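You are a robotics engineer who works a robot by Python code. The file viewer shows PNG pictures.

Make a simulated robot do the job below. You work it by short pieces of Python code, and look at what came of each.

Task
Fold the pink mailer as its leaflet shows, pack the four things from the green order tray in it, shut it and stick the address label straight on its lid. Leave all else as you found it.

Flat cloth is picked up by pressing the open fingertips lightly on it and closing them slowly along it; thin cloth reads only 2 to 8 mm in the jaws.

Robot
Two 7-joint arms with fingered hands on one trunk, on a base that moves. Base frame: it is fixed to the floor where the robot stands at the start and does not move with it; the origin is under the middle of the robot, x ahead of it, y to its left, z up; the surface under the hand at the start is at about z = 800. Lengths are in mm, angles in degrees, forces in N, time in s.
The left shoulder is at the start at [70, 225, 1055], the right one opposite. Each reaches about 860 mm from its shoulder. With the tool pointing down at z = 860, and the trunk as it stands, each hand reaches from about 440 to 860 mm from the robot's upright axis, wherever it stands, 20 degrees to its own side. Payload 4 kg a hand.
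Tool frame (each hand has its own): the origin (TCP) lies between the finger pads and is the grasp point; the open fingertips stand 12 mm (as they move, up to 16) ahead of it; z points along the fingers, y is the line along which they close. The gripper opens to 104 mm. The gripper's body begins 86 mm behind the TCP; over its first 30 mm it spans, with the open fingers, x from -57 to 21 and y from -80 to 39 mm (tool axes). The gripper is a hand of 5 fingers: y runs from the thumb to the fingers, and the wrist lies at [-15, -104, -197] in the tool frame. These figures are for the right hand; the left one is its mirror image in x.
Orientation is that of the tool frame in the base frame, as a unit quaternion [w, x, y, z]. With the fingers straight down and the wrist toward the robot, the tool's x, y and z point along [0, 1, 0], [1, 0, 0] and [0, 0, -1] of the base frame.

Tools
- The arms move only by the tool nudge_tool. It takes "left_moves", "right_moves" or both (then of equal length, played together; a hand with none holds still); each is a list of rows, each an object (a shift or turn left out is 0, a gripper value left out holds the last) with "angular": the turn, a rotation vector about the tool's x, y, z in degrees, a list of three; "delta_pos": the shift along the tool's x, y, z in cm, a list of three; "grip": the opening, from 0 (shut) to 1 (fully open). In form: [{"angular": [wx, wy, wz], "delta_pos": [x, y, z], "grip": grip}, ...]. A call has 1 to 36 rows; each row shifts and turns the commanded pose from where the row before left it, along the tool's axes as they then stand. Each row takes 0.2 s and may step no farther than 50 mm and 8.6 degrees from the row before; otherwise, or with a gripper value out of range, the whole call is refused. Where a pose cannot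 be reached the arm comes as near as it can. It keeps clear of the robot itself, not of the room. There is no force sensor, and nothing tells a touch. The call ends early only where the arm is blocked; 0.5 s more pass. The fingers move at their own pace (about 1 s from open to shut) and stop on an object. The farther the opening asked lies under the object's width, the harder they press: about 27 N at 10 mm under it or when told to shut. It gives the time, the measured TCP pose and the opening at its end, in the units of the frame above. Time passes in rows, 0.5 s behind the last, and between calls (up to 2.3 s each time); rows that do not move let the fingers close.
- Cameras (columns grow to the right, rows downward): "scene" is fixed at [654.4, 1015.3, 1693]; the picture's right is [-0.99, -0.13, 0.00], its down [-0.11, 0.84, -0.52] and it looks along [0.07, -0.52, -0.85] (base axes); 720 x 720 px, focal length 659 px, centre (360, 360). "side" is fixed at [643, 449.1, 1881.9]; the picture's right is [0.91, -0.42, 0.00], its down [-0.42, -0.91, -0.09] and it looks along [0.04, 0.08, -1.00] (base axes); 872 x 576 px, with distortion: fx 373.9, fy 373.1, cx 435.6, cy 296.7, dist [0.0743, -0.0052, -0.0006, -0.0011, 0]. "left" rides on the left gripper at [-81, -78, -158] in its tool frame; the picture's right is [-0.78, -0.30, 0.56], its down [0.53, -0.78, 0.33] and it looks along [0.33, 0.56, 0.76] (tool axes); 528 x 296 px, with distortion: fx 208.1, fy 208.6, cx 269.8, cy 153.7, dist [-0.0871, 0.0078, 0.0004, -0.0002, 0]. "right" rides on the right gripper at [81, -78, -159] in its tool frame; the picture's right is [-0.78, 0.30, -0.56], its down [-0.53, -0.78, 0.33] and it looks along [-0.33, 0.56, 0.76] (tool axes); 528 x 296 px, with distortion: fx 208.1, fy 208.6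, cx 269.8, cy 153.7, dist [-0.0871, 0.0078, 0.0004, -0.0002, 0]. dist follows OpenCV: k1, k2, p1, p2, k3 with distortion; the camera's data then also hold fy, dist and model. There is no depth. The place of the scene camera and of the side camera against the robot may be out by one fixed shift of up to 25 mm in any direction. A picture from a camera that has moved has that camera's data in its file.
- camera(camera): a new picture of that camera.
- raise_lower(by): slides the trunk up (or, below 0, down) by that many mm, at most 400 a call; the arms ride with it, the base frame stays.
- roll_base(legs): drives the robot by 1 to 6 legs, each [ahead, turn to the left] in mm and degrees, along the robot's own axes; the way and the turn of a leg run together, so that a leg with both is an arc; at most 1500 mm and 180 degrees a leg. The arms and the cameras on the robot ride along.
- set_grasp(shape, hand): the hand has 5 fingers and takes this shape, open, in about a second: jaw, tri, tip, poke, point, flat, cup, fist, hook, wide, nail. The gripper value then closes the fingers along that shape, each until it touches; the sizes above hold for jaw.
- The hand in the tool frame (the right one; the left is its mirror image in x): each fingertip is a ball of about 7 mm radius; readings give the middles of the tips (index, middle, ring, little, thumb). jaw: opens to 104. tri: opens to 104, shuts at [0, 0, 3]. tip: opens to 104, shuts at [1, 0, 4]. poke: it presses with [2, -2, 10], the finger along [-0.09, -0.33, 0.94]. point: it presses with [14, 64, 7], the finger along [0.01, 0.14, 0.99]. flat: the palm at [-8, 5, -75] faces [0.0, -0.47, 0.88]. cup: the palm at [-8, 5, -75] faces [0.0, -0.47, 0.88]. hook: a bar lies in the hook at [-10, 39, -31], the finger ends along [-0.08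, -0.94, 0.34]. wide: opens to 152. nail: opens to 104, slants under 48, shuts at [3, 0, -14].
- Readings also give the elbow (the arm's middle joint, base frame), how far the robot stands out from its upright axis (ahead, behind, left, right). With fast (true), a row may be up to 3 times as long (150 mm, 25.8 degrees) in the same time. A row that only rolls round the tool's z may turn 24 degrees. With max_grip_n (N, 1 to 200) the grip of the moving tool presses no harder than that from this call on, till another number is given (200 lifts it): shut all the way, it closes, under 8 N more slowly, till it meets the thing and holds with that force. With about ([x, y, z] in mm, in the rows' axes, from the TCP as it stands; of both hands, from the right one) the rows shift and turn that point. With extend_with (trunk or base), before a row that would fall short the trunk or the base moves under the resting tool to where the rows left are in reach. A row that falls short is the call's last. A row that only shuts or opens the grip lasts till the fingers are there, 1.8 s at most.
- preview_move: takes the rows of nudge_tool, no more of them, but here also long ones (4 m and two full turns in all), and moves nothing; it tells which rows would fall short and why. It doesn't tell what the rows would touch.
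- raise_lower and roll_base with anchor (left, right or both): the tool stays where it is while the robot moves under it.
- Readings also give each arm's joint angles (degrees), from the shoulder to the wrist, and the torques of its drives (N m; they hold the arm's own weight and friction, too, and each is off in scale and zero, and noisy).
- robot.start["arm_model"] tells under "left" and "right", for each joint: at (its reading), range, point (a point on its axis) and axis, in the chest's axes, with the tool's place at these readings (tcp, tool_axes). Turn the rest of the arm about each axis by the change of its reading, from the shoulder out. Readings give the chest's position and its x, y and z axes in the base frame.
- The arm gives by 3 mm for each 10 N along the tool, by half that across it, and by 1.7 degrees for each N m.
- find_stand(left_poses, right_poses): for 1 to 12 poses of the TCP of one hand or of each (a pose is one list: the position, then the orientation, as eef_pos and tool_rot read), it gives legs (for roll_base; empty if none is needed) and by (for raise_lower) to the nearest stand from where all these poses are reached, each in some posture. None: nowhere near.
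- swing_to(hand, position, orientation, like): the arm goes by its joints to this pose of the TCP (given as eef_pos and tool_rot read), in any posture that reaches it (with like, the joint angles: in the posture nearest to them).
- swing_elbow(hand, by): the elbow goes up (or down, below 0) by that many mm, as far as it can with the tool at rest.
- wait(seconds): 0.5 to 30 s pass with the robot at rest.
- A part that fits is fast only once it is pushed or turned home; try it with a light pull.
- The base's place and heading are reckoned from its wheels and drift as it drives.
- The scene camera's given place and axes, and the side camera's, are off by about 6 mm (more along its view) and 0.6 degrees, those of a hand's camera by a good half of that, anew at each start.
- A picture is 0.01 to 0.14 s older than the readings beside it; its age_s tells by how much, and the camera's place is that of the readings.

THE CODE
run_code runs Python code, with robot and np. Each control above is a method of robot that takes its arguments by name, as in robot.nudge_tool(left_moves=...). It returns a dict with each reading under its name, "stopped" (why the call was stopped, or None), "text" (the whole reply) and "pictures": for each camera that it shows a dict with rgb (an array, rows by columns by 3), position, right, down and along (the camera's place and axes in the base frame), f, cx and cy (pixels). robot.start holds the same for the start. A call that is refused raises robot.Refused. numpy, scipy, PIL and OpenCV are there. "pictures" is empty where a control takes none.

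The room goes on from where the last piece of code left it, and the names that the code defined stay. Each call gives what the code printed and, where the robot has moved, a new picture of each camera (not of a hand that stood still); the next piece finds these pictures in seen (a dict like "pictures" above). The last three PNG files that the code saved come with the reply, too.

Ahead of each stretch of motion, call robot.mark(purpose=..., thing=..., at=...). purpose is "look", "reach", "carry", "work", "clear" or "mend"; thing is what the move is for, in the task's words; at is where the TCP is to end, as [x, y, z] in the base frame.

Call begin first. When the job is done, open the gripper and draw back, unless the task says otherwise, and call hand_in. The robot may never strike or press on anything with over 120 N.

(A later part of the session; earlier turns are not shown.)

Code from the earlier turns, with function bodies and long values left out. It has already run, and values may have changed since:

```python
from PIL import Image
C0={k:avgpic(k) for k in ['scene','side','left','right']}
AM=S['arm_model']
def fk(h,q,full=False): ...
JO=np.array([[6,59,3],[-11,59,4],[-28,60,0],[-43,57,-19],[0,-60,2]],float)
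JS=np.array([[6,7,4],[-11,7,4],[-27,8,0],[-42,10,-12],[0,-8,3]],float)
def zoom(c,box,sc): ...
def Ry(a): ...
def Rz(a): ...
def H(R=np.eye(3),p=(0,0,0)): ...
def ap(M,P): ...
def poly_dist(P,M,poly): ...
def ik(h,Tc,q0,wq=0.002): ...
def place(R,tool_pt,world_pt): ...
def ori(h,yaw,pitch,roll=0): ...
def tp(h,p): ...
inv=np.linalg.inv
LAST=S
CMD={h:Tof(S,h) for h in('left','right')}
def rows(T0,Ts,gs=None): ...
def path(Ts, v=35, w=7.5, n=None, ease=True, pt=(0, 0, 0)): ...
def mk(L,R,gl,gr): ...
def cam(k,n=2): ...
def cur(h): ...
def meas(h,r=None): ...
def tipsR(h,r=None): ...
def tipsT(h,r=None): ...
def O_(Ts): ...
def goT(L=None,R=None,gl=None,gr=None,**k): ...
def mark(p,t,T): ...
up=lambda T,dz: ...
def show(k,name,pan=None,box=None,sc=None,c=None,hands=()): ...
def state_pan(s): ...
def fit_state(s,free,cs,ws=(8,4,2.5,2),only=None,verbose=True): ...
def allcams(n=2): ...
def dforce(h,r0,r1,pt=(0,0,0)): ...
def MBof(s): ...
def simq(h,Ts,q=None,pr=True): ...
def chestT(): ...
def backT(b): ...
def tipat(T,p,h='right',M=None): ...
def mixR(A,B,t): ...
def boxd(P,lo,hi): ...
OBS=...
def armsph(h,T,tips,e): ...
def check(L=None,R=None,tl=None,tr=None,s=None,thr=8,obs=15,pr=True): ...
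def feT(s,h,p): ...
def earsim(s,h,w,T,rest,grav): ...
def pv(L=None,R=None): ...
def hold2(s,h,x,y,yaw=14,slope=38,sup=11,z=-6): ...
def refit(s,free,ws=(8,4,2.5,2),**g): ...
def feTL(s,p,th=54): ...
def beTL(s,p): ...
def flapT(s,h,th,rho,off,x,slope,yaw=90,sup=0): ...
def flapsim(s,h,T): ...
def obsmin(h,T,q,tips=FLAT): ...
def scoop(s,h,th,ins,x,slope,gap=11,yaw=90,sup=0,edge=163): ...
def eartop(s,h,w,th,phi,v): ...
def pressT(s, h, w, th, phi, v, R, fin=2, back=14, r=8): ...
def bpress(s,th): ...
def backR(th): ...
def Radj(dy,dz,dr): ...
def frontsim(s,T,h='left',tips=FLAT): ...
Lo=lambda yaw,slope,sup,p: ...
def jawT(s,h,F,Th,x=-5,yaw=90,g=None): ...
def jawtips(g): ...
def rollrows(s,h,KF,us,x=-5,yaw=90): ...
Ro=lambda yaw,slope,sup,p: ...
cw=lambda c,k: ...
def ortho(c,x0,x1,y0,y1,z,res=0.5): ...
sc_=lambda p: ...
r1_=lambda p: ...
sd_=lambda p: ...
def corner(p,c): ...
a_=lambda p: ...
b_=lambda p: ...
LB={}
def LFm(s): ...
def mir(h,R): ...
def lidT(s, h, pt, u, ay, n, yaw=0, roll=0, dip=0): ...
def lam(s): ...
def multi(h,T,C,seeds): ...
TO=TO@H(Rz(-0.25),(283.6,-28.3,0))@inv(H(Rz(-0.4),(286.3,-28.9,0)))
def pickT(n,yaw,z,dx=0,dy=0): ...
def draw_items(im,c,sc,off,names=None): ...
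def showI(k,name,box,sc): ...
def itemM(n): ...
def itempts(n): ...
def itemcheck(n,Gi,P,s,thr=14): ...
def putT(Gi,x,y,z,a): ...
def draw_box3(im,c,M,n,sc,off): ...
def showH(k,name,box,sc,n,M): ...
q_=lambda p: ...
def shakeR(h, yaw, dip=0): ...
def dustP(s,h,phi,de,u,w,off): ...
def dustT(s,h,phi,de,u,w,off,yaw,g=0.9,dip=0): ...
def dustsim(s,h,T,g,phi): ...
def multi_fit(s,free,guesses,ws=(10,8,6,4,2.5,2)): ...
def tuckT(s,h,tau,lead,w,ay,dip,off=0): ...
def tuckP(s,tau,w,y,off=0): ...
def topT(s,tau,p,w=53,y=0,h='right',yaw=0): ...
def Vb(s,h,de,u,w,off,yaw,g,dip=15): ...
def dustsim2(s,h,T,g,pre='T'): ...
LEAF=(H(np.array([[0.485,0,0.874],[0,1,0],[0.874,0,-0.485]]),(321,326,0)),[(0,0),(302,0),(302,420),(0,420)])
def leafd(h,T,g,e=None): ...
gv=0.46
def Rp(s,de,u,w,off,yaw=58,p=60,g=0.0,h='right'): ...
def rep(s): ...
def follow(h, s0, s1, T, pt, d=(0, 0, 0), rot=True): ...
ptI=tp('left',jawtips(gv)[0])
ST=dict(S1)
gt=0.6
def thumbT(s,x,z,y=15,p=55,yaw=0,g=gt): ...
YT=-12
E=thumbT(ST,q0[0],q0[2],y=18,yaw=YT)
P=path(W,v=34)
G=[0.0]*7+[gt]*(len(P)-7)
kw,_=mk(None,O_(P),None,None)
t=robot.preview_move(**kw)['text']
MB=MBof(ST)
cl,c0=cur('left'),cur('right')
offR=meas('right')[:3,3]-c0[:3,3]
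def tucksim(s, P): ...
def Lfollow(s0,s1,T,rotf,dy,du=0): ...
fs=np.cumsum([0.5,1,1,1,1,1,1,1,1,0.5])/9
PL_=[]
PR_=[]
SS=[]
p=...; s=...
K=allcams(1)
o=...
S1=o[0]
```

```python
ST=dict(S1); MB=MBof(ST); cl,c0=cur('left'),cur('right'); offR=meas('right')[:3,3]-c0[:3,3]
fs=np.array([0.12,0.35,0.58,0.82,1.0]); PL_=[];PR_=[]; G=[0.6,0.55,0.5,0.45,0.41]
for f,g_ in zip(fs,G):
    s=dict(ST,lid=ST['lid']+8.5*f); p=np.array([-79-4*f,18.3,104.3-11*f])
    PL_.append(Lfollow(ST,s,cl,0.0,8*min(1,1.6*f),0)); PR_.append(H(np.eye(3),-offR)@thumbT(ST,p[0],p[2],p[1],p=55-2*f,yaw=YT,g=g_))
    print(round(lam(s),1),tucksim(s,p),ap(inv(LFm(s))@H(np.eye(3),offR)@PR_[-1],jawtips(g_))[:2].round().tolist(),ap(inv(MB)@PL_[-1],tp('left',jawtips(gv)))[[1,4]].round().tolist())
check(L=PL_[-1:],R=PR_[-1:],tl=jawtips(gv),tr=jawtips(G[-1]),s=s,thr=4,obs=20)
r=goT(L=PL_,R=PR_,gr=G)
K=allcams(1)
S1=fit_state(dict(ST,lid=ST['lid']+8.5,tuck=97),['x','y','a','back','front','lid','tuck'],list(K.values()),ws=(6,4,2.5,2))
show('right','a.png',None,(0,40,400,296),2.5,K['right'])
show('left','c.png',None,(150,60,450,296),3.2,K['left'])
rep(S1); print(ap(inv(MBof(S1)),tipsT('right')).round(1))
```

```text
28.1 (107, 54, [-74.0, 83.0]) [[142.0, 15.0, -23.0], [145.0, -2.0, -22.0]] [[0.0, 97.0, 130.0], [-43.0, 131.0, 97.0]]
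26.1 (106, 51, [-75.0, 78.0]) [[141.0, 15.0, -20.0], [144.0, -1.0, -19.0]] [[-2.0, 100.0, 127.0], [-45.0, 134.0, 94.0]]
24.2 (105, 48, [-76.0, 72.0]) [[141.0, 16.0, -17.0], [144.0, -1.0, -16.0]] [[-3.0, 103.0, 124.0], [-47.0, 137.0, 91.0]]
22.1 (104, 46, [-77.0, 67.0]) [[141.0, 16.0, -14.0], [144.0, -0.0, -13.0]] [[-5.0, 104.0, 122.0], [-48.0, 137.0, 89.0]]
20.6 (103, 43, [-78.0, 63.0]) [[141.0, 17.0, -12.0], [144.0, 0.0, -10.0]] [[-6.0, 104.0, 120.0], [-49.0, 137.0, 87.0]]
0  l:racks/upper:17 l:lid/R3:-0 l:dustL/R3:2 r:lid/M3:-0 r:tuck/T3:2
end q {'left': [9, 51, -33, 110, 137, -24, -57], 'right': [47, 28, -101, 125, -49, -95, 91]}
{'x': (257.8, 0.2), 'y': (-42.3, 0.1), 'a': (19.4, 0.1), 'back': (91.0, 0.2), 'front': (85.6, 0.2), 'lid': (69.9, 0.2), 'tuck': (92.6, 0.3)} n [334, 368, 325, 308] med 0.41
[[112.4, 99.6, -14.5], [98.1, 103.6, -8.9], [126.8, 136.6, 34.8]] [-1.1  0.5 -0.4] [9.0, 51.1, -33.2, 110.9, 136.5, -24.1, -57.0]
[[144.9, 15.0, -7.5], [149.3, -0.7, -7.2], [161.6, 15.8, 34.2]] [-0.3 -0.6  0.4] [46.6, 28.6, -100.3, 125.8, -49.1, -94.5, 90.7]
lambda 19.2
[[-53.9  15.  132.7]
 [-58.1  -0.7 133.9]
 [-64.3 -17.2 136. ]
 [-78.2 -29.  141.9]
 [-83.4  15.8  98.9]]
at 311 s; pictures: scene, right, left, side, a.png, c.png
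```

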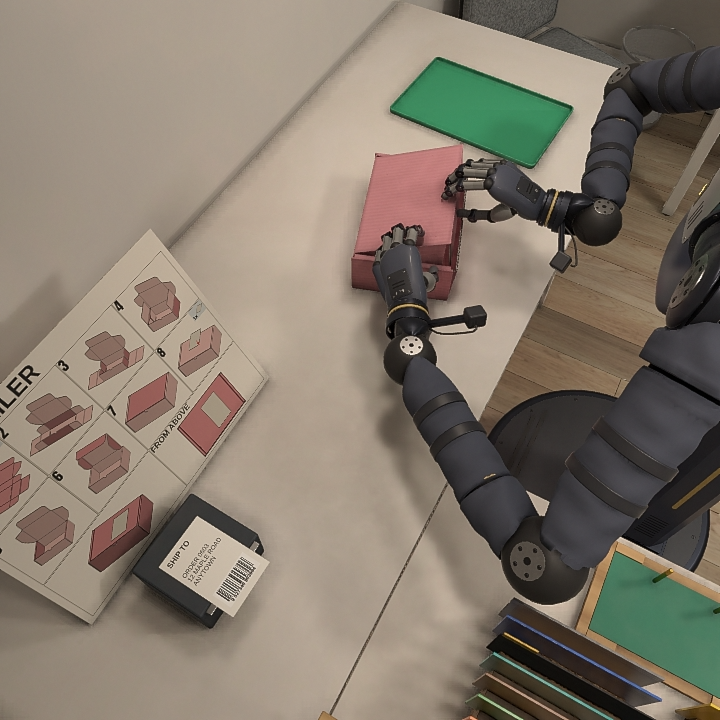

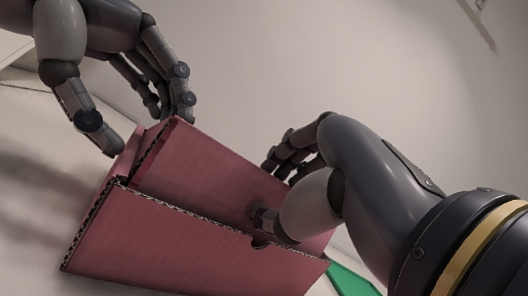

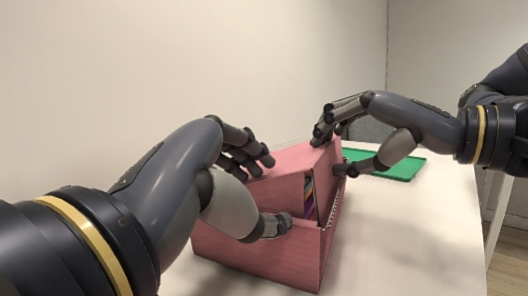

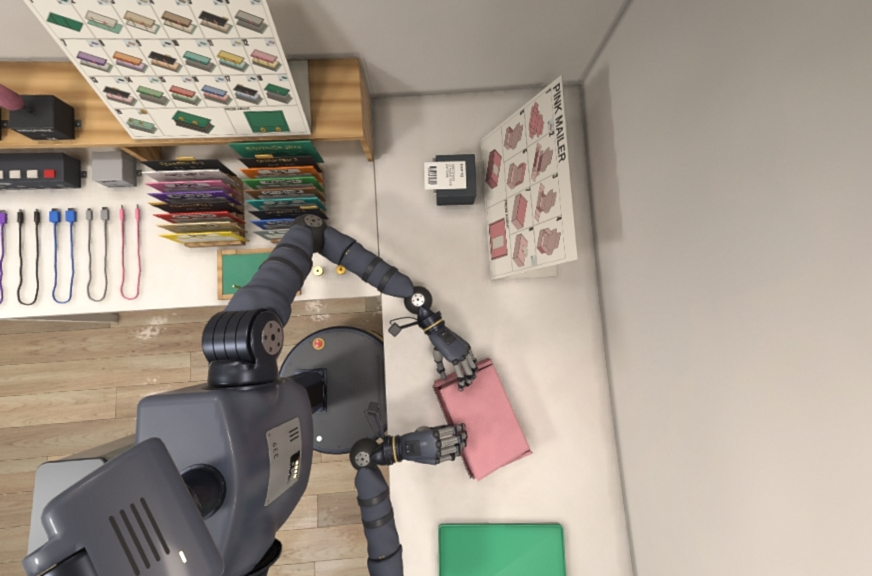

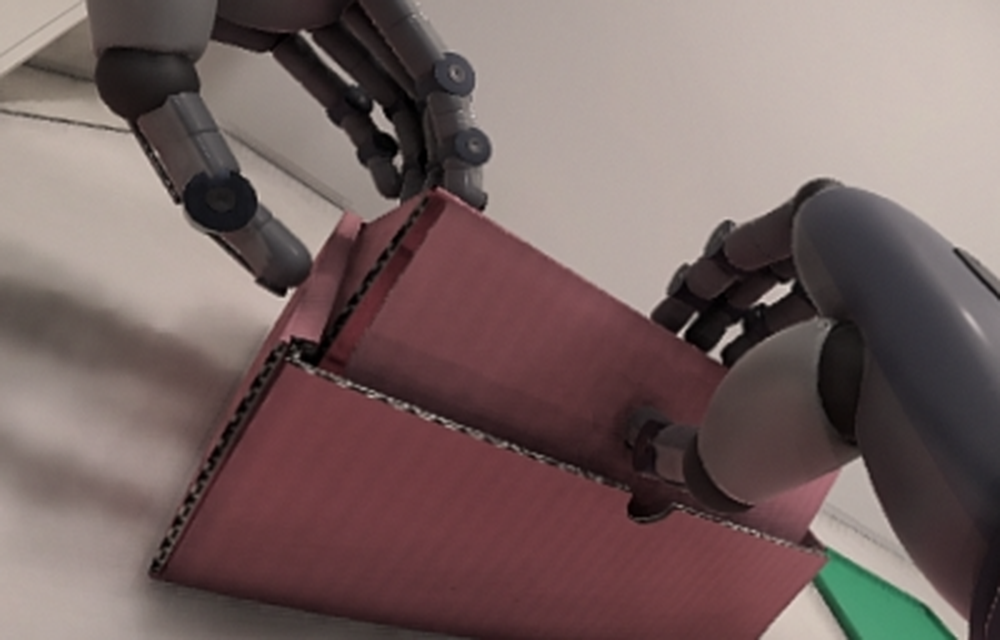

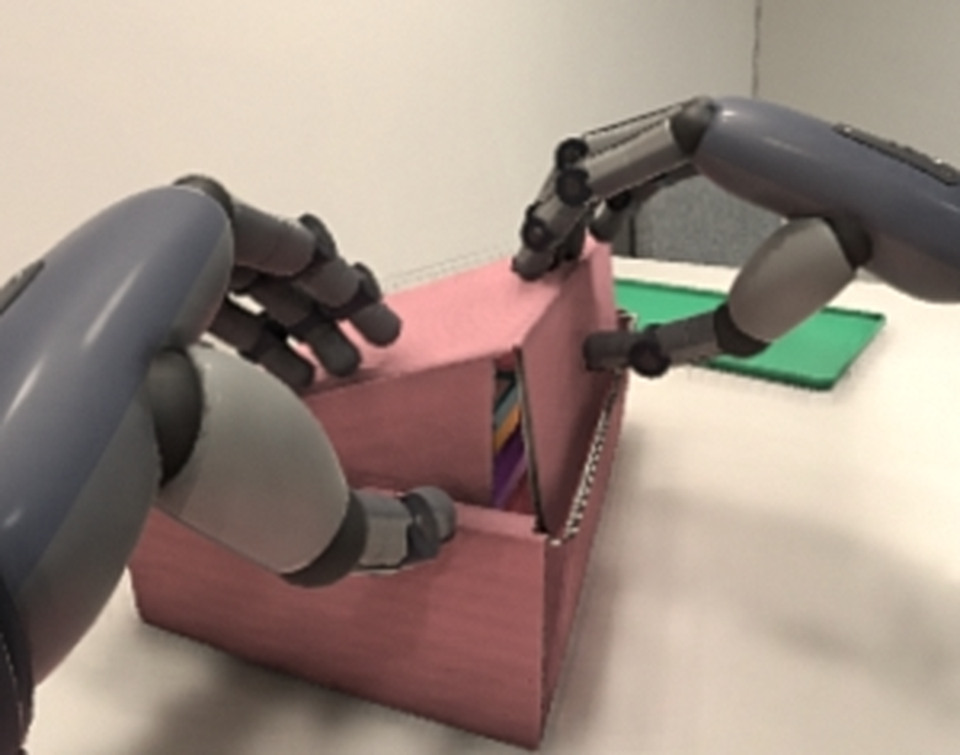

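```python
ST=dict(S1); MB=MBof(ST); print(LAST['right_gripper_width'])
LC=np.mean([LB['lab '+k] for k in('far-right','far-left','near-left','near-right')],0); LA=np.degrees(np.arctan2(*((LB['lab far-right']+LB['lab far-left']-LB['lab near-left']-LB['lab near-right'])[1::-1]))); print(LC.round(1),LA.round(2))
ML=H(Rz(LA),LC)
rng=np.random.default_rng(0)
def sols(h,T,n=40):
    lo,hi=np.array(AM[h]['range']).T; C=chestT(); out=[]
    for i in range(n):
        q,e,pts=ik(h,inv(C)@T,rng.uniform(lo,hi))
        if e<1: out.append((round(min((q-lo).min(),(hi-q).min())),q.round().astype(int).tolist(),ap(C,pts[3]).round().astype(int).tolist()))
    return sorted(out,reverse=True)
def labR(yaw,p,flip): return ori('left',yaw,p)@(Rz(180) if flip else np.eye(3))
for name,R0,R1 in [('flip',labR(0,90,1),labR(0,75,1)),('flip yaw25',labR(25,90,1),labR(25,75,1)),('flip yaw-25',labR(-25,90,1),labR(-25,75,1)),('norm',labR(0,55,0),labR(0,68,0))]:
    Tp=ML@place(R0,(0,0,3),(-45,0,0)); Tq=MB@place(R1,(0,0,3),(-45,-20,104))
    print(name); 
    for T in (Tp,Tq):
        s_=sols('left',T); print('  wrist',ap(T,[15,-104,-197]).round(),len(s_))
        for x in s_[:1]+[y for y in s_ if np.sign(y[1][5])!=np.sign(s_[0][1][5])][:1]: print('     ',x)
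```

```text
34.4
[203.3 614.3  74.2] -2.07
flip
  wrist [-42. 608. 178.] 29
      (35, [-3, 26, 61, 89, -120, 80, -55], [-200, 355, 92])
      (34, [-32, 44, 45, 89, 88, -49, 135], [-302, 438, 183])
  wrist [  70. -145.  257.] 14
      (17, [89, -6, -111, 98, -125, 93, 130], [129, 139, 367])
      (14, [96, -9, -117, 98, 62, -86, -46], [125, 122, 405])
flip yaw25
  wrist [-27. 694. 178.] 23
      (53, [33, 93, -85, 64, 14, 51, -119], [-191, 526, 382])
      (35, [-31, 62, 32, 64, 124, -63, 95], [-253, 493, 249])
  wrist [ 55. -75. 257.] 20
      (24, [83, 8, -107, 112, -140, 87, 108], [130, 216, 336])
      (16, [62, 10, -88, 112, 25, -99, -91], [93, 232, 227])
flip yaw-25
  wrist [-20. 524. 178.] 30
      (33, [70, 103, -114, 104, -14, -22, -65], [-246, 522, 392])
      (26, [-34, 41, 38, 104, -138, 41, 10], [-314, 423, 172])
  wrist [ 114. -203.  257.] 10
      (10, [82, -13, -104, 79, 60, -105, -42], [115, 98, 333])
      (9, [84, -14, -106, 79, -118, 103, 139], [116, 95, 343])
norm
  wrist [-64. 639. 104.] 19
      (46, [14, 91, -80, 73, 82, 69, 20], [-185, 526, 366])
      (45, [2, 25, 68, 73, 97, -70, -84], [-176, 350, 89])
  wrist [   5. -136.   83.] 17
      (20, [18, -3, -72, 88, -89, -91, 84], [-88, 160, 71])
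      (17, [10, -6, -63, 88, 82, 82, -96], [-131, 142, 62])
at 311 s; pictures: none, as the robot has not moved
```

```python
cl,c0=cur('left'),cur('right'); offR=meas('right')[:3,3]-c0[:3,3]
def fingT(s,x,z,y,p,yaw,g): return MBof(s)@place(ori('right',yaw,p),jawtips(g)[0],(x,y,z))
KC=[(-52,134,47,0.41),(-51,132,41,0.46),(-52,124,37,0.46),(-54,113,35,0.46),(-55,102,34,0.46),(-56,93,34,0.46),(-56,87,34,0.46),(-56,84,34,0.46),(-56,84,34,0.46)]
PR_=[H(np.eye(3),-offR)@fingT(ST,x,z,14,p,YT,g_) for x,z,p,g_ in KC]; G=[k[3] for k in KC]
for T,g_ in zip(PR_,G): print(ap(inv(MB)@T,jawtips(g_))[[0,1,2,4]].round().tolist())
L1=H(np.eye(3),MB[:3,:3]@np.array([0,25,35]))@cl; L2=H(np.eye(3),(-15,110,105))@cl
PL_=path([cl,L1,L2],n=len(PR_))
check(L=PL_,R=PR_,tl=jawtips(gv),tr=[jawtips(x) for x in G],s=dict(ST,lid=89,tuck=88),thr=5,obs=15); print(max(np.linalg.norm(x['angular']) for x in rows(c0,PR_)))
```

```text
[[-51.0, 14.0, 134.0], [-55.0, -2.0, 133.0], [-60.0, -18.0, 137.0], [-92.0, 17.0, 92.0]]
[[-50.0, 14.0, 132.0], [-54.0, -2.0, 131.0], [-59.0, -18.0, 135.0], [-99.0, 19.0, 91.0]]
[[-51.0, 14.0, 124.0], [-55.0, -2.0, 123.0], [-60.0, -18.0, 127.0], [-102.0, 19.0, 87.0]]
[[-53.0, 14.0, 113.0], [-57.0, -2.0, 112.0], [-62.0, -18.0, 116.0], [-106.0, 19.0, 77.0]]
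[[-54.0, 14.0, 102.0], [-58.0, -2.0, 101.0], [-63.0, -18.0, 105.0], [-107.0, 20.0, 67.0]]
[[-55.0, 14.0, 93.0], [-59.0, -2.0, 92.0], [-64.0, -18.0, 96.0], [-108.0, 20.0, 58.0]]
[[-55.0, 14.0, 87.0], [-59.0, -2.0, 86.0], [-64.0, -18.0, 90.0], [-108.0, 20.0, 52.0]]
[[-55.0, 14.0, 84.0], [-59.0, -2.0, 83.0], [-64.0, -18.0, 87.0], [-108.0, 20.0, 49.0]]
[[-55.0, 14.0, 84.0], [-59.0, -2.0, 83.0], [-64.0, -18.0, 87.0], [-108.0, 20.0, 49.0]]
6  r:lid/M3:0
7  r:lid/M3:-3
8  r:lid/M3:-3
end q {'left': [-6, 70, -6, 116, 154, -35, -55], 'right': [46, 30, -95, 128, -27, -91, 88]}
6.185769582596258
at 311 s; pictures: none, as the robot has not moved
```

```python
mark('work','lid of the pink mailer',PR_[-1])
r0=LAST
r=goT(L=PL_,R=PR_,gr=G)
K=allcams(2)
S1=fit_state(dict(ST,lid=90,tuck=88),['x','y','a','back','front','lid'],list(K.values()),ws=(6,4,2.5,2),only=['base','front','back','lid','outL','outR','brL','brR'])
show('right','a.png',None,(60,60,420,296),2.8,K['right'])
show('left','c.png',None,(150,60,450,296),3.2,K['left'])
show('scene','b.png',state_pan(S1),(330,120,520,320),5,K['scene'])
rep(S1); print(ap(inv(MBof(S1)),tipsT('right')).round(1)); print(dforce('right',r0,r))
```

```text
{'x': (256.9, 0.2), 'y': (-41.3, 0.1), 'a': (19.3, 0.1), 'back': (90.5, 0.2), 'front': (86.3, 0.2), 'lid': (90.3, 0.2)} n [204, 297, 268, 229] med 0.49
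[[77.3, 206.5, -158.6], [64.1, 209.0, -149.1], [107.7, 243.4, -117.2]] [-0.9 -0.1  1.5] [-7.9, 62.9, 0.5, 116.9, 141.4, -38.0, -44.3]
[[135.8, 11.2, -7.2], [139.2, -5.1, -8.7], [189.2, 16.8, 26.0]] [ 0.4 -1.5  0.9] [46.8, 30.4, -95.2, 128.2, -27.2, -91.4, 87.6]
lambda -0.8
[[ -54.7   11.2   83.5]
 [ -58.1   -5.1   84.9]
 [ -64.   -21.3   88.1]
 [ -72.5  -33.9   99. ]
 [-107.7   16.8   49.5]]
(array([-0.1,  0.1, -1.6]), array([0.74, 0.6 , 0.28, 0.25, 0.13, 0.01, 0.05]))
at 313 s; pictures: scene, right, left, side, a.png, c.png, b.png
```

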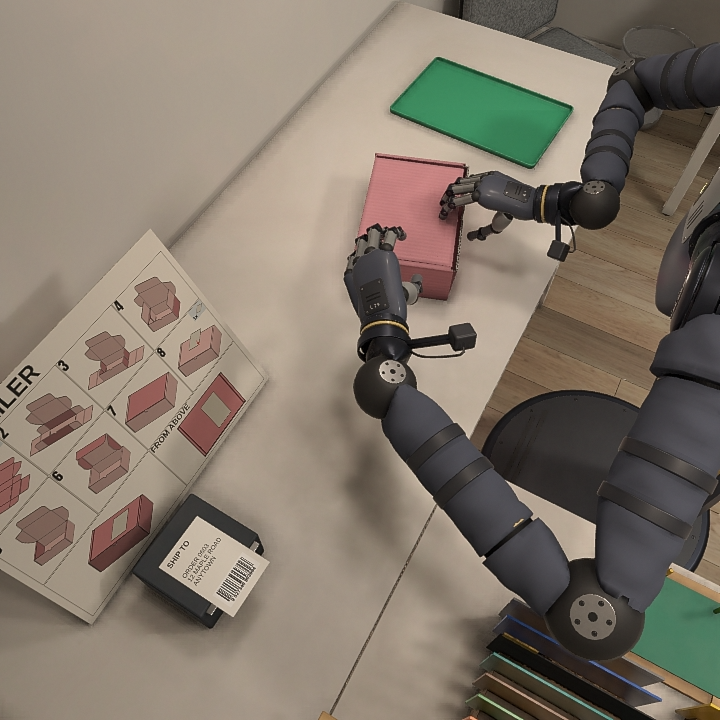

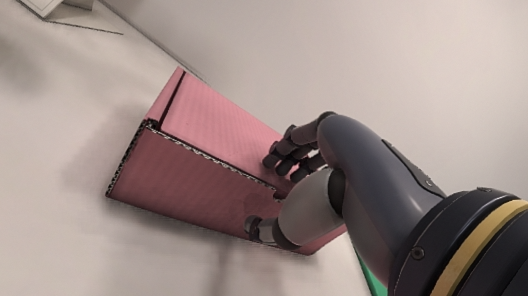

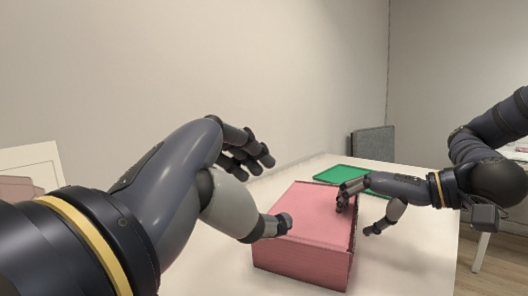

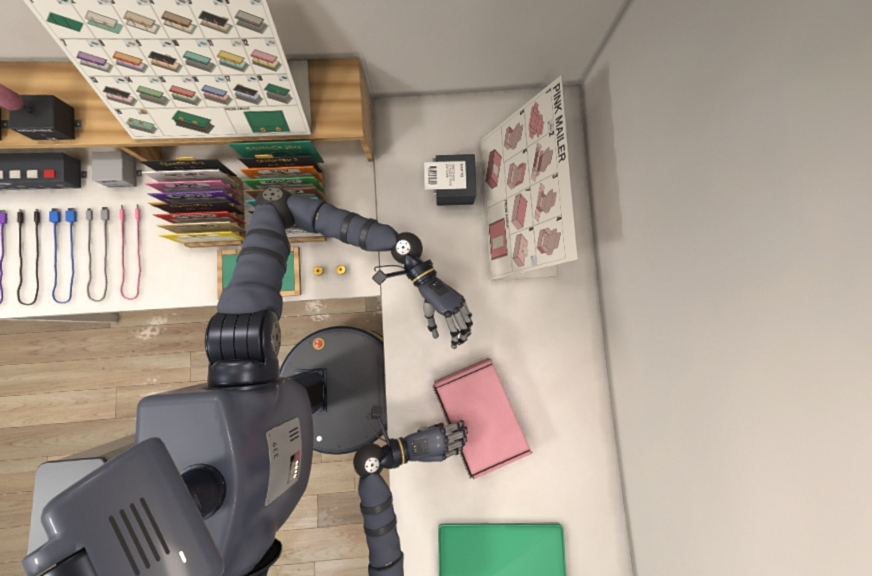

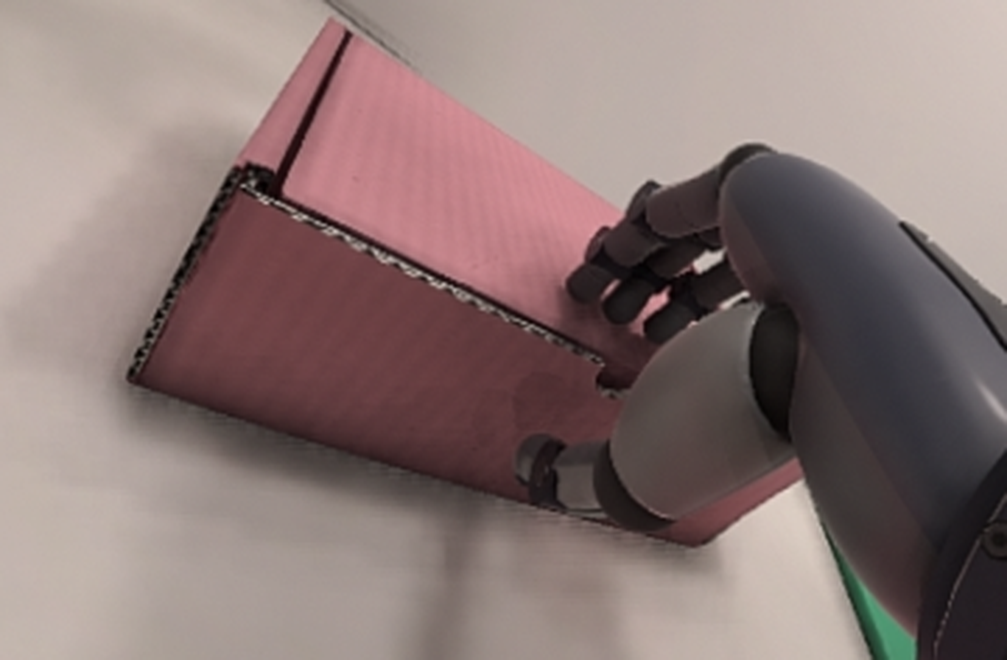

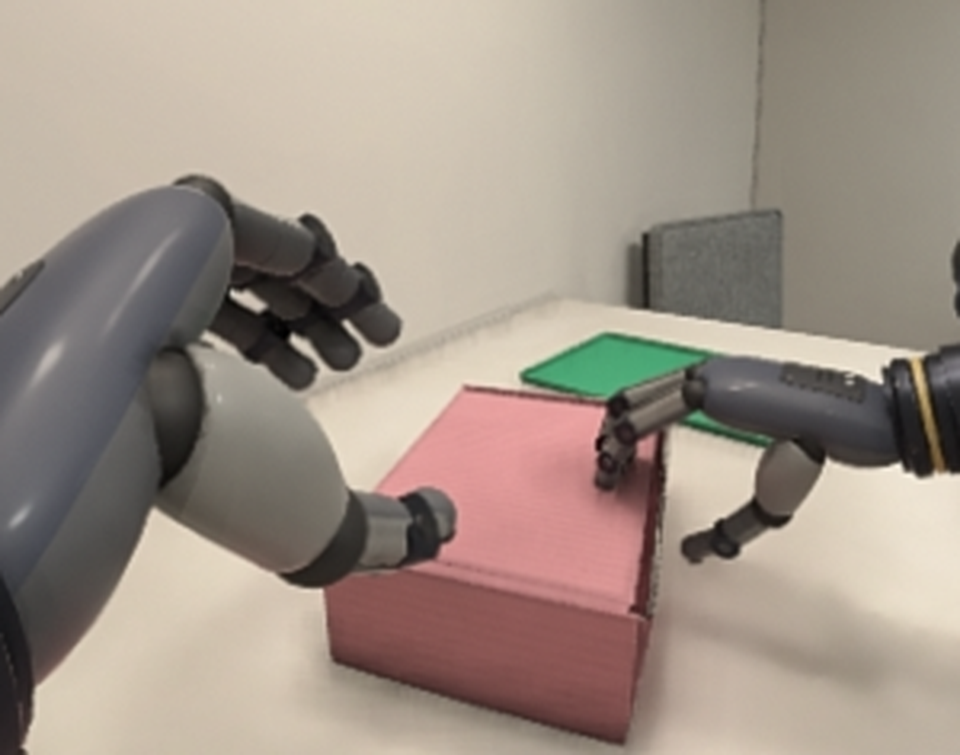

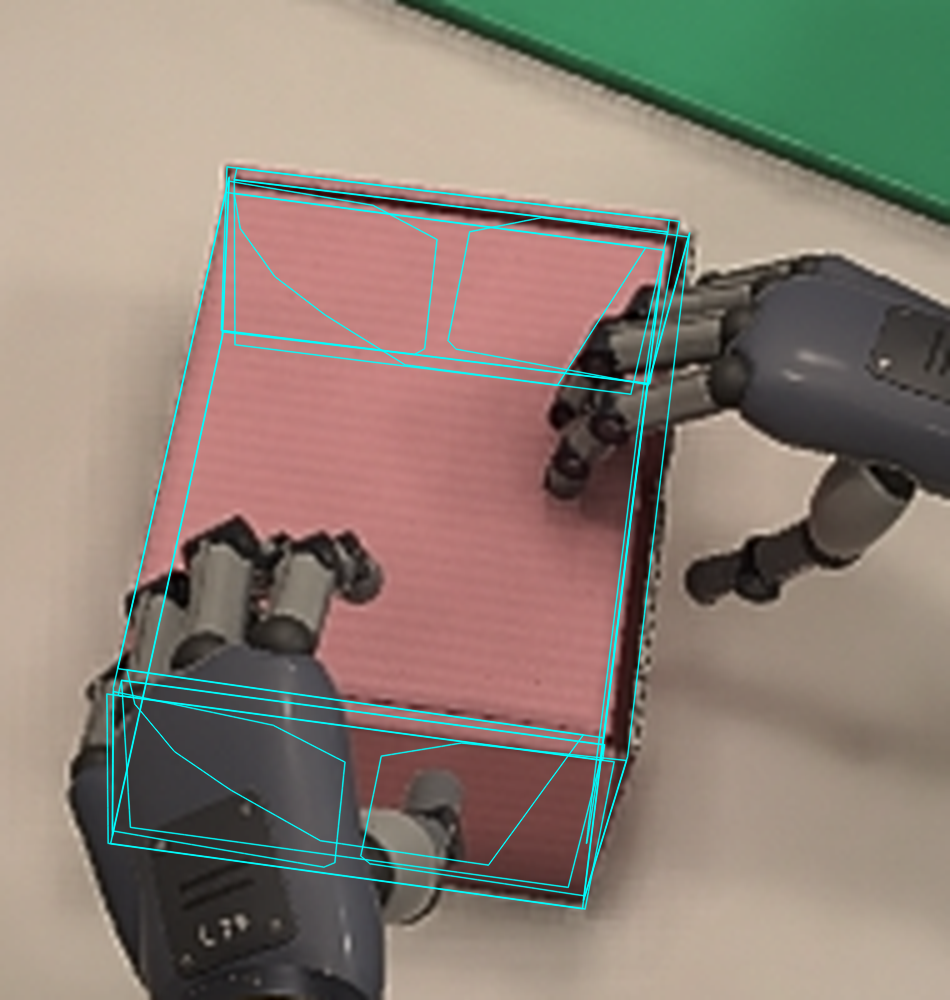

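```python
ST=dict(S1,tuck=86,dustL=87,dustR=87); MB=MBof(ST); print(ap(inv(TO),LAST['left_elbow']).round())
def labG(yaw,y=5,x=-46): return place(labR(yaw,90,1),(0,0,3),(x,y,0))      # tool pose in the label's frame
def labPut(s,tilt,zfar,x=0.5,y=-20,a=0): return MBof(s)@H(Rz(a),(x,y,0))@H(np.eye(3),(57.5,0,zfar))@H(Ry(tilt))@H(np.eye(3),(-57.5,0,0))
cl=cur('left')
for yw in (20,30):
    Gl=labG(yw); Tg=ML@Gl; Tp=Tg@H(np.eye(3),(0,0,-70)); Tq=labPut(ST,14,79)@Gl
    M1=place(mixR(cl,Tp,0.55)[:3,:3],(0,0,0),(110,420,200)); M2=place(mixR(cl,Tp,0.9)[:3,:3],(0,0,0),(85,610,130))
    P1=path([cl,M1,M2,Tp,Tg],v=45)
    C1=H(np.eye(3),(-35,0,55))@Tg; C2=place(mixR(Tg,Tq,0.4)[:3,:3],(0,0,0),(120,330,175)); P2=path([Tg,C1,C2,up(Tq,45),Tq],v=45)
    print('yaw',yw,len(P1),len(P2)); q=simq('left',P1); print('  --'); q=simq('left',P2,q)
    kw={'left_moves':rows(CMD['left'],O_(P1[1::2]+[P1[-1]]+P2[1::2]+[P2[-1]]))}; print(robot.preview_move(**kw)['text'][:420])
```

```text
[-191.  491.  230.]
yaw 20 25 23
   ([-11, 62, 3, 116, 143, -39, -44], [-202, 489, 229], 0)
   ([-36, 57, 25, 115, 155, -39, -32], [-279, 479, 233], 0)
   ([-53, 53, 39, 112, 163, -39, -14], [-334, 469, 257], 0)
   ([-65, 51, 49, 107, 163, -39, 13], [-366, 464, 287], 0)
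   ([-65, 50, 55, 96, 148, -46, 51], [-370, 461, 287], 0)
   ([-65, 59, 52, 77, 144, -54, 77], [-331, 488, 304], 0)
   ([-54, 72, 32, 68, 151, -48, 87], [-257, 514, 314], 0)
   ([-54, 72, 32, 68, 151, -48, 87], [-257, 514, 314], 0)
  --
   ([-62, 70, 42, 72, 148, -49, 90], [-275, 511, 321], 0)
   ([-65, 59, 60, 88, 126, -53, 111], [-329, 490, 307], 0)
   ([-65, 49, 62, 119, 99, -46, 145], [-372, 460, 288], 0)
   ([-29, 27, 45, 143, 62, -80, 171], [-321, 359, 122], 10)
   ([-11, -2, 13, 143, 20, -102, 171], [-242, 192, 54], 109)
   ([-7, -22, -22, 143, -25, -97, 171], [-219, 65, 79], 14)
   ([-4, -22, -32, 124, -41, -91, 171], [-204, 62, 79], 101)
   ([-6, -22, -31, 116, -44, -84, 171], [-215, 63, 80], 136)
   ([-9, -22, -30, 115, -44, -80, 171], [-226, 63, 80], 137)
left hand would fall short: row 18, 19, 20, 21, 22, 23, 24, 25 (row 18: joint 4, 7 at its end (1 is at the shoulder); short by 5.0 mm and 0.0 degrees; another posture of the arm reaches the last pose; with extend_with the robot looks for a place from which the rows are in reach)
left fingertips at the last pose, as now bent (base frame): [[606.0, 209.0, 875.0], [600.0, 193.0, 876.0], [591.0, 180.0, 879.0], [574.0, 17
yaw 30 24 23
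   ([-11, 63, 3, 116, 143, -38, -44], [-202, 490, 230], 0)
   ([-38, 60, 26, 115, 155, -40, -30], [-276, 486, 245], 0)
   ([-57, 57, 42, 110, 162, -41, -9], [-327, 481, 277], 0)
   ([-65, 53, 53, 103, 155, -46, 23], [-354, 473, 293], 0)
   ([-65, 56, 56, 87, 146, -56, 54], [-345, 479, 298], 0)
   ([-55, 72, 33, 54, 156, -68, 67], [-258, 514, 315], 0)
   ([-39, 79, 12, 56, 160, -61, 76], [-216, 520, 321], 0)
  --
   ([-56, 77, 30, 60, 158, -61, 78], [-235, 521, 333], 0)
   ([-65, 65, 57, 78, 135, -62, 98], [-300, 503, 319], 0)
   ([-65, 53, 62, 111, 112, -53, 129], [-356, 472, 295], 0)
   ([-65, 52, 55, 138, 81, -45, 168], [-360, 469, 291], 0)
   ([-11, 8, 21, 143, 39, -100, 171], [-241, 252, 59], 77)
   ([-4, -16, -16, 143, -8, -101, 171], [-199, 102, 65], 22)
   ([-2, -22, -29, 128, -27, -93, 171], [-193, 63, 79], 57)
   ([-5, -22, -29, 120, -31, -85, 171], [-209, 63, 79], 88)
   ([-8, -22, -28, 119, -31, -81, 171], [-220, 64, 79], 85)
left hand would fall short: row 19, 20, 21, 22, 23, 24, 25 (row 19: joint 4, 7 at its end (1 is at the shoulder); short by 46.0 mm and 1.0 degrees; another posture of the arm reaches the last pose; with extend_with the robot looks for a place from which the rows are in reach)
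left fingertips at the last pose, as now bent (base frame): [[606.0, 209.0, 875.0], [598.0, 194.0, 877.0], [586.0, 183.0, 879.0], [568.0, 176.0
at 313 s; pictures: scene, side
```

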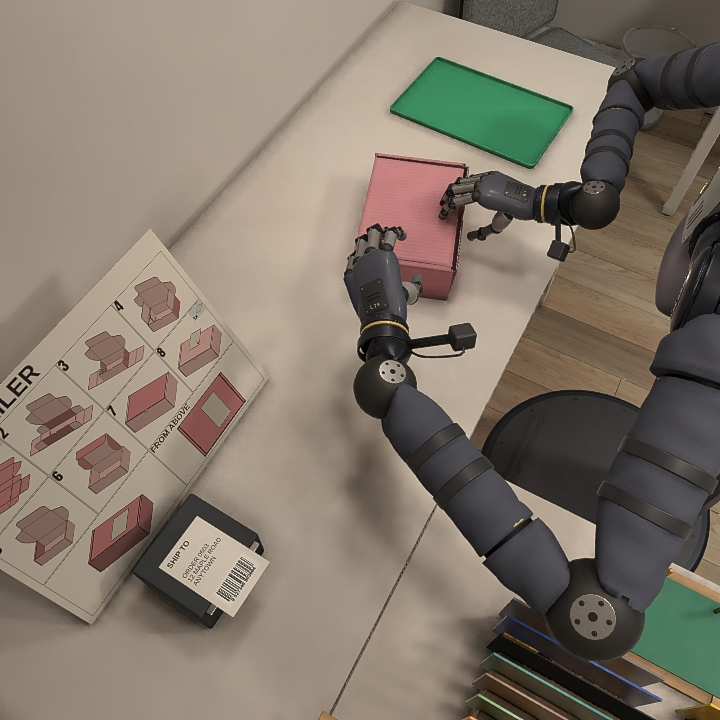

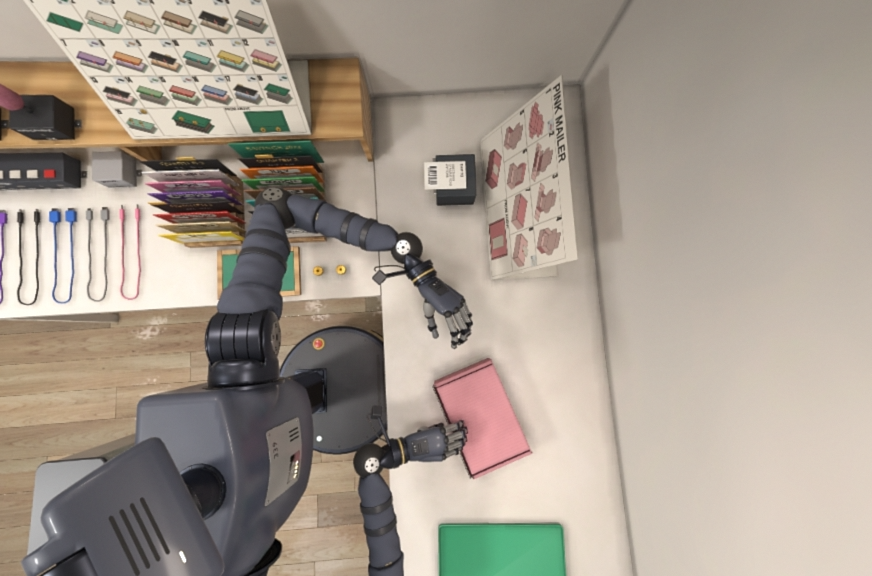

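```python
def simq2(h,Ts,q,step=3):
    C=chestT(); lo,hi=np.array(AM[h]['range']).T; mm=999; mx=0; out=[]
    for i,T in enumerate(Ts):
        q1,e,pts=ik(h,inv(C)@T,q); mx=max(mx,abs(q1-q).max()) if i else 0; q=q1; mm=min(mm,(q-lo).min(),(hi-q).min())
        if i%step==0 or i==len(Ts)-1: out.append((q.round().astype(int).tolist(),ap(C,pts[3]).round().astype(int).tolist(),round(e)))
    return q,round(mm),round(mx),out
for yw in (10,20,30):
    Gl=labG(yw); Tg=ML@Gl; Tp=Tg@H(np.eye(3),(0,0,-70)); Tq=labPut(ST,14,79)@Gl
    C1=H(np.eye(3),(-12,-5,40))@Tg; C2=place(mixR(Tg,Tq,0.15)[:3,:3],(0,0,0),(190,470,135)); C3=place(mixR(Tg,Tq,0.5)[:3,:3],(0,0,0),(225,200,140)); P2=path([Tg,C1,C2,C3,up(Tq,35),Tq],v=40)
    for s_ in sols('left',Tp,60):
        if s_[2][2]<300 or s_[0]<25: continue
        q,mm,mx,out=simq2('left',path([Tp,Tg])+P2,np.array(s_[1],float))
        print(yw,s_,'-> margin',mm,'maxstep',mx,out[-1])
```

```text
10 (39, [49, 105, -108, 80, 32, 40, -131], [-246, 521, 419]) -> margin 2 maxstep 12 ([54, 4, -81, 107, 15, -109, -86], [72, 197, 189], 0)
10 (38, [-28, 107, -59, 80, -111, -56, 31], [-145, 515, 450]) -> margin 1 maxstep 18 ([-65, 146, 61, 126, 50, -89, -29], [66, 362, 493], 329)
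10 (32, [60, 106, -115, 80, 25, 38, -126], [-259, 519, 410]) -> margin 1 maxstep 12 ([48, 3, -76, 107, 9, -110, -92], [53, 191, 166], 0)
10 (30, [23, 103, -91, 80, -134, -44, 41], [-216, 522, 434]) -> margin 2 maxstep 17 ([71, 5, -96, 107, -148, 102, 111], [115, 198, 271], 0)
10 (30, [-36, 109, -55, 80, -107, -59, 30], [-130, 512, 450]) -> margin 1 maxstep 15 ([-65, 146, 61, 126, 50, -89, -29], [66, 362, 493], 329)
20 (39, [10, 98, -79, 65, 36, 57, -133], [-193, 525, 411]) -> margin 6 maxstep 12 ([50, 10, -79, 113, 13, -102, -94], [59, 229, 175], 0)
20 (38, [50, 99, -109, 65, 23, 54, -126], [-221, 525, 397]) -> margin 1 maxstep 35 ([-65, 146, 58, 129, 41, -83, -36], [67, 363, 492], 301)
20 (37, [-7, 99, -67, 65, 41, 59, -135], [-181, 524, 415]) -> margin 6 maxstep 25 ([60, 11, -87, 113, 21, -99, -85], [88, 235, 218], 0)
20 (36, [-9, 99, -65, 65, 42, 59, -136], [-178, 524, 416]) -> margin 6 maxstep 28 ([61, 11, -88, 113, 21, -99, -84], [90, 235, 222], 0)
20 (28, [63, 100, -119, 65, 17, 53, -123], [-231, 524, 391]) -> margin 1 maxstep 20 ([-65, 146, 58, 129, 41, -83, -36], [67, 363, 492], 301)
20 (28, [-13, 100, -62, 65, -136, -60, 44], [-174, 524, 416]) -> margin 5 maxstep 33 ([62, 11, -89, 113, -158, 98, 97], [93, 235, 228], 0)
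30 (45, [41, 90, -102, 47, 19, 70, -126], [-183, 526, 365]) -> margin 1 maxstep 22 ([-65, 146, 55, 130, 32, -75, -44], [67, 363, 491], 267)
30 (45, [9, 90, -71, 47, 20, 70, -126], [-183, 526, 365]) -> margin 1 maxstep 29 ([-65, 146, 55, 130, 32, -75, -44], [67, 363, 491], 267)
at 313 s; pictures: none, as the robot has not moved
```

```python
OBS['disp']=(np.array([169,553,0]),np.array([290,675,74])); OBS['box']=(np.array([135,-190,0]),np.array([380,110,80])); OBS['shelf']=(np.array([-900,770,0]),np.array([-10,950,600]))
def swingsim(h,q0,q1,g,Gl=None,n=14):
    C=chestT(); oth='right' if h=='left' else 'left'; So,_=armsph(oth,cur(oth),tipsR(oth),ap(inv(TO),LAST[oth+'_elbow']))
    for f in np.linspace(0,1,n):
        q=q0+(q1-q0)*f; P_,R_,pts,_=fk(h,q,True); T=C@H(R_,P_); S,tag=armsph(h,T,jawtips(g),ap(C,pts[3]))
        if Gl is not None:
            Lp=ap(T@inv(Gl),np.array([(x,y,0) for x in(-57,0,57) for y in(-38,38)])); S=np.r_[S,np.c_[Lp,np.ones(6)]]; tag=np.r_[tag,['label']*6]
        d={k:boxd(S[:,:3],lo,hi)-S[:,3] for k,(lo,hi) in OBS.items()}; d['leaf']=poly_dist(S[:,:3],*LEAF)-S[:,3]; d['arm']=(np.linalg.norm(S[:,None,:3]-So[None,:,:3],axis=2)-So[None,:,3]).min(1)-S[:,3]
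        print(round(f,2),T[:3,3].round(),{k:(round(v.min()),str(tag[v.argmin()])) for k,v in d.items() if v.min()<60})
YL=28; Gl=labG(YL); Tg=ML@Gl; Tp=up(Tg,12)@H(np.eye(3),(0,0,-75)); Tq=labPut(ST,14,79)@Gl
qL=np.array(LAST['left_joint angles'],float); C=chestT()
qp,e,pts=ik('left',inv(C)@Tp,np.array([20,90,-80,55,19,66,-125.])); print(qp.round(),e,ap(C,pts[3]).round())
swingsim('left',qL,qp,gv)
Tl=H(np.eye(3),(-45,-15,75))@Tg; ql,mm,mx,out=simq2('left',path([Tp,Tg,up(Tg,25),Tl]),qp); print(mm,out)
Ta=up(Tq,70); qa,e,pts=ik('left',inv(C)@Ta,np.array([66,12,-88,112,25,-95,-91.])); print(qa.round(),e,ap(C,pts[3]).round())
swingsim('left',ql,qa,0,Gl)
print(simq2('left',path([Ta,Tq,Tq@H(np.eye(3),(0,0,-60))]),qa)[1:])
```

```text
[  18.   94.  -82.   52.   23.   68. -126.] 0.0050635395467516185 [-190.  526.  385.]
0.0 [172. 170. 217.] {}
0.08 [215. 208. 154.] {}
0.15 [248. 261.  99.] {}
0.23 [269. 324.  56.] {'table': (30, 'T3'), 'leaf': (42, 'R3')}
0.31 [282. 392.  28.] {'table': (7, 'T3'), 'leaf': (22, 'R3')}
0.38 [286. 459.  16.] {'disp': (56, 'wrist'), 'table': (1, 'T3'), 'leaf': (13, 'M3')}
0.46 [284. 519.  19.] {'disp': (0, 'T3'), 'table': (-1, 'cam'), 'leaf': (14, 'I3')}
0.54 [277. 567.  32.] {'sidetable': (51, 'cam'), 'disp': (-14, 'T1'), 'table': (-12, 'cam'), 'leaf': (25, 'I3')}
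0.62 [265. 603.  49.] {'sidetable': (40, 'cam'), 'disp': (-17, 'T1'), 'table': (-8, 'cam'), 'leaf': (42, 'I3')}
0.69 [247. 627.  66.] {'sidetable': (36, 'cam'), 'disp': (-16, 'palm'), 'table': (11, 'cam')}
0.77 [223. 640.  79.] {'sidetable': (48, 'cam'), 'disp': (-10, 'I1'), 'table': (19, 'palm'), 'shelf': (41, 'cam')}
0.85 [189. 648.  85.] {'racks': (51, 'fore'), 'disp': (-9, 'M2'), 'table': (23, 'M1'), 'shelf': (9, 'cam')}
0.92 [145. 654.  86.] {'racks': (43, 'wrist'), 'disp': (8, 'I3'), 'table': (23, 'M1'), 'shelf': (-7, 'cam')}
1.0 [ 90. 660.  86.] {'sidetable': (41, 'R1'), 'racks': (46, 'wrist'), 'table': (26, 'M1'), 'shelf': (-24, 'cam')}
39 [([20, 93, -79, 54, 20, 64, -125], [-188, 526, 382], 0), ([23, 95, -73, 62, 11, 56, -117], [-190, 526, 392], 0), ([24, 108, -79, 76, 18, 56, -122], [-222, 517, 458], 0)]
[ 67.  15. -82. 121.  30. -98. -90.] 0.042601665339462656 [105. 256. 260.]
0.0 [110. 607. 149.] {'shelf': (-5, 'cam')}
0.08 [155. 576.  98.] {'disp': (11, 'I3'), 'table': (53, 'M1'), 'shelf': (41, 'cam')}
0.15 [198. 533.  55.] {'disp': (-6, 'I1'), 'table': (11, 'M1'), 'leaf': (36, 'label')}
0.23 [239. 480.  23.] {'disp': (26, 'T1'), 'table': (-15, 'palm'), 'leaf': (6, 'label')}
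0.31 [274. 419.   1.] {'disp': (8, 'cam'), 'table': (-16, 'palm'), 'leaf': (6, 'label')}
0.38 [302. 353. -10.] {'stand': (56, 'label'), 'disp': (41, 'cam'), 'table': (-17, 'palm'), 'leaf': (7, 'T3')}
0.46 [322. 284. -11.] {'stand': (58, 'label'), 'table': (-16, 'palm'), 'leaf': (26, 'T2')}
0.54 [333. 215.  -2.] {'table': (-16, 'palm'), 'box': (54, 'L1')}
0.62 [334. 149.  16.] {'table': (-11, 'I1'), 'box': (-10, 'L1')}
0.69 [325.  88.  40.] {'table': (-1, 'label'), 'box': (-18, 'palm')}
0.77 [307.  34.  70.] {'table': (28, 'label'), 'box': (-16, 'palm'), 'arm': (31, 'palm')}
0.85 [283. -10. 103.] {'box': (-7, 'M1'), 'arm': (-12, 'palm')}
0.92 [253. -45. 139.] {'box': (25, 'label'), 'arm': (-19, 'M1')}
1.0 [219. -69. 176.] {'arm': (-23, 'M1')}
(14, 6, [([65, 15, -85, 120, 27, -96, -89], [99, 259, 248], 0), ([60, 16, -91, 124, 20, -97, -84], [85, 262, 222], 0), ([60, 15, -91, 127, 19, -101, -83], [84, 259, 219], 0)])
at 313 s; pictures: none, as the robot has not moved
```

```python
c=cam('scene',4); c2=cam('side',4)
Image.fromarray(zoom(c,(280,560,720,720),2.8)).save('a.png')
Image.fromarray(zoom(C0['side'],(220,40,420,260),5)).save('b.png')
Image.fromarray(zoom(C0['scene'],(280,560,720,720),2.8)).save('c.png')
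```

```text
at 313 s; pictures: a.png, b.png, c.png
```

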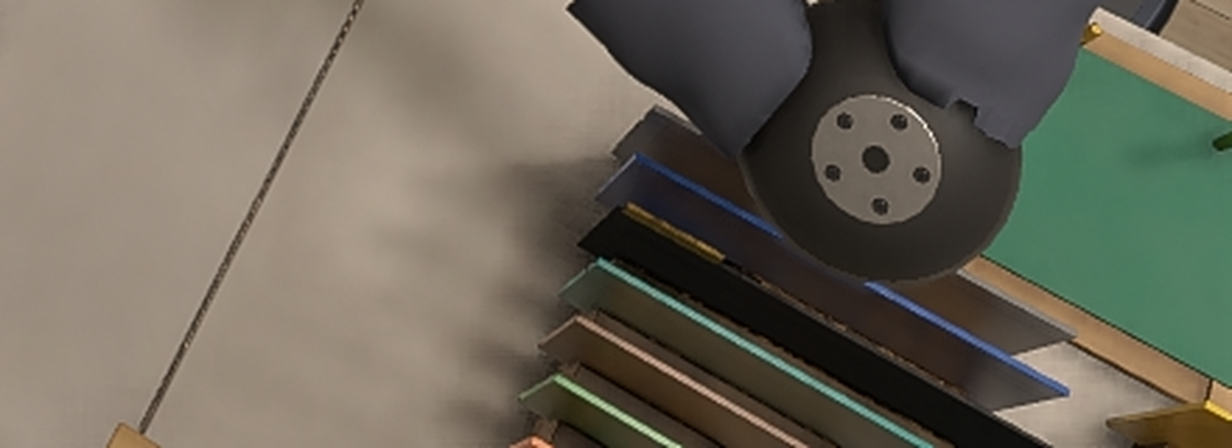

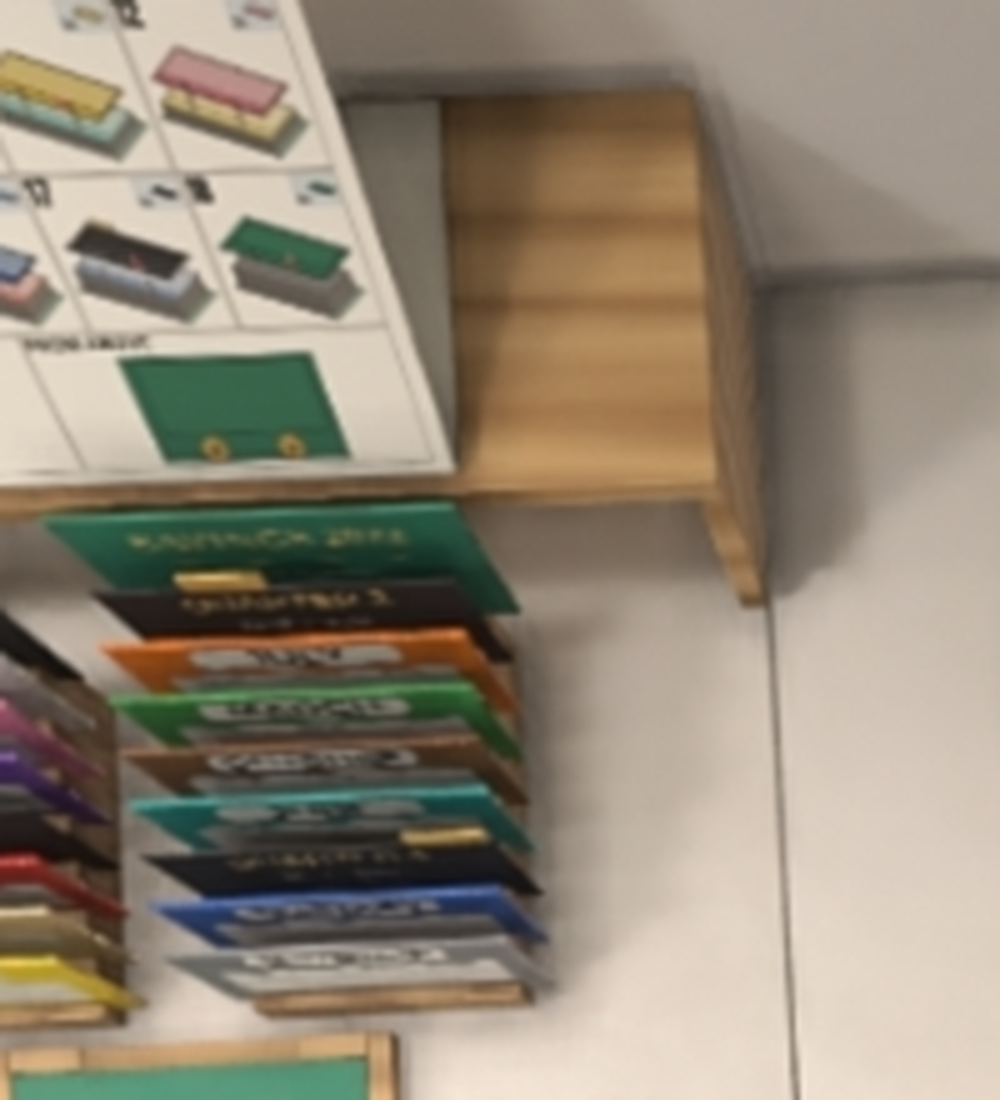

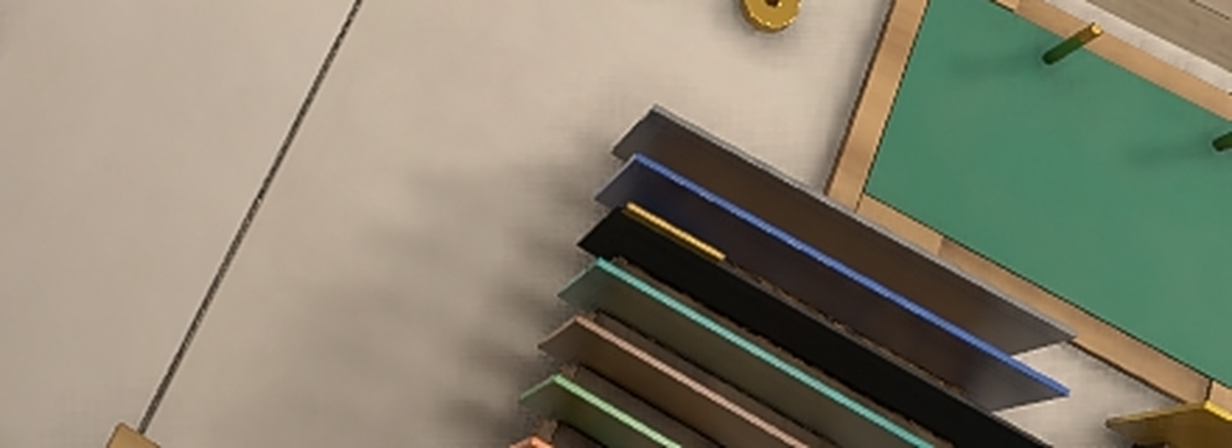

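```python
K=allcams(2)
Image.fromarray(zoom(K['scene'],(0,0,720,720),1.5)).save('a.png')
Image.fromarray(zoom(K['side'],(100,0,700,576),2)).save('b.png')
Image.fromarray(zoom(K['left'],(0,0,528,296),2)).save('c.png')
print(AM['left']['range'])
print(JS,JO)
```

```text
[[-66.0, 170.0], [-23.0, 147.0], [-147.0, 147.0], [2.0, 144.0], [-164.0, 164.0], [-115.0, 115.0], [-172.0, 172.0]]
[[  6.   7.   4.]
 [-11.   7.   4.]
 [-27.   8.   0.]
 [-42.  10. -12.]
 [  0.  -8.   3.]] [[  6.  59.   3.]
 [-11.  59.   4.]
 [-28.  60.   0.]
 [-43.  57. -19.]
 [  0. -60.   2.]]
at 313 s; pictures: a.png, b.png, c.png
```

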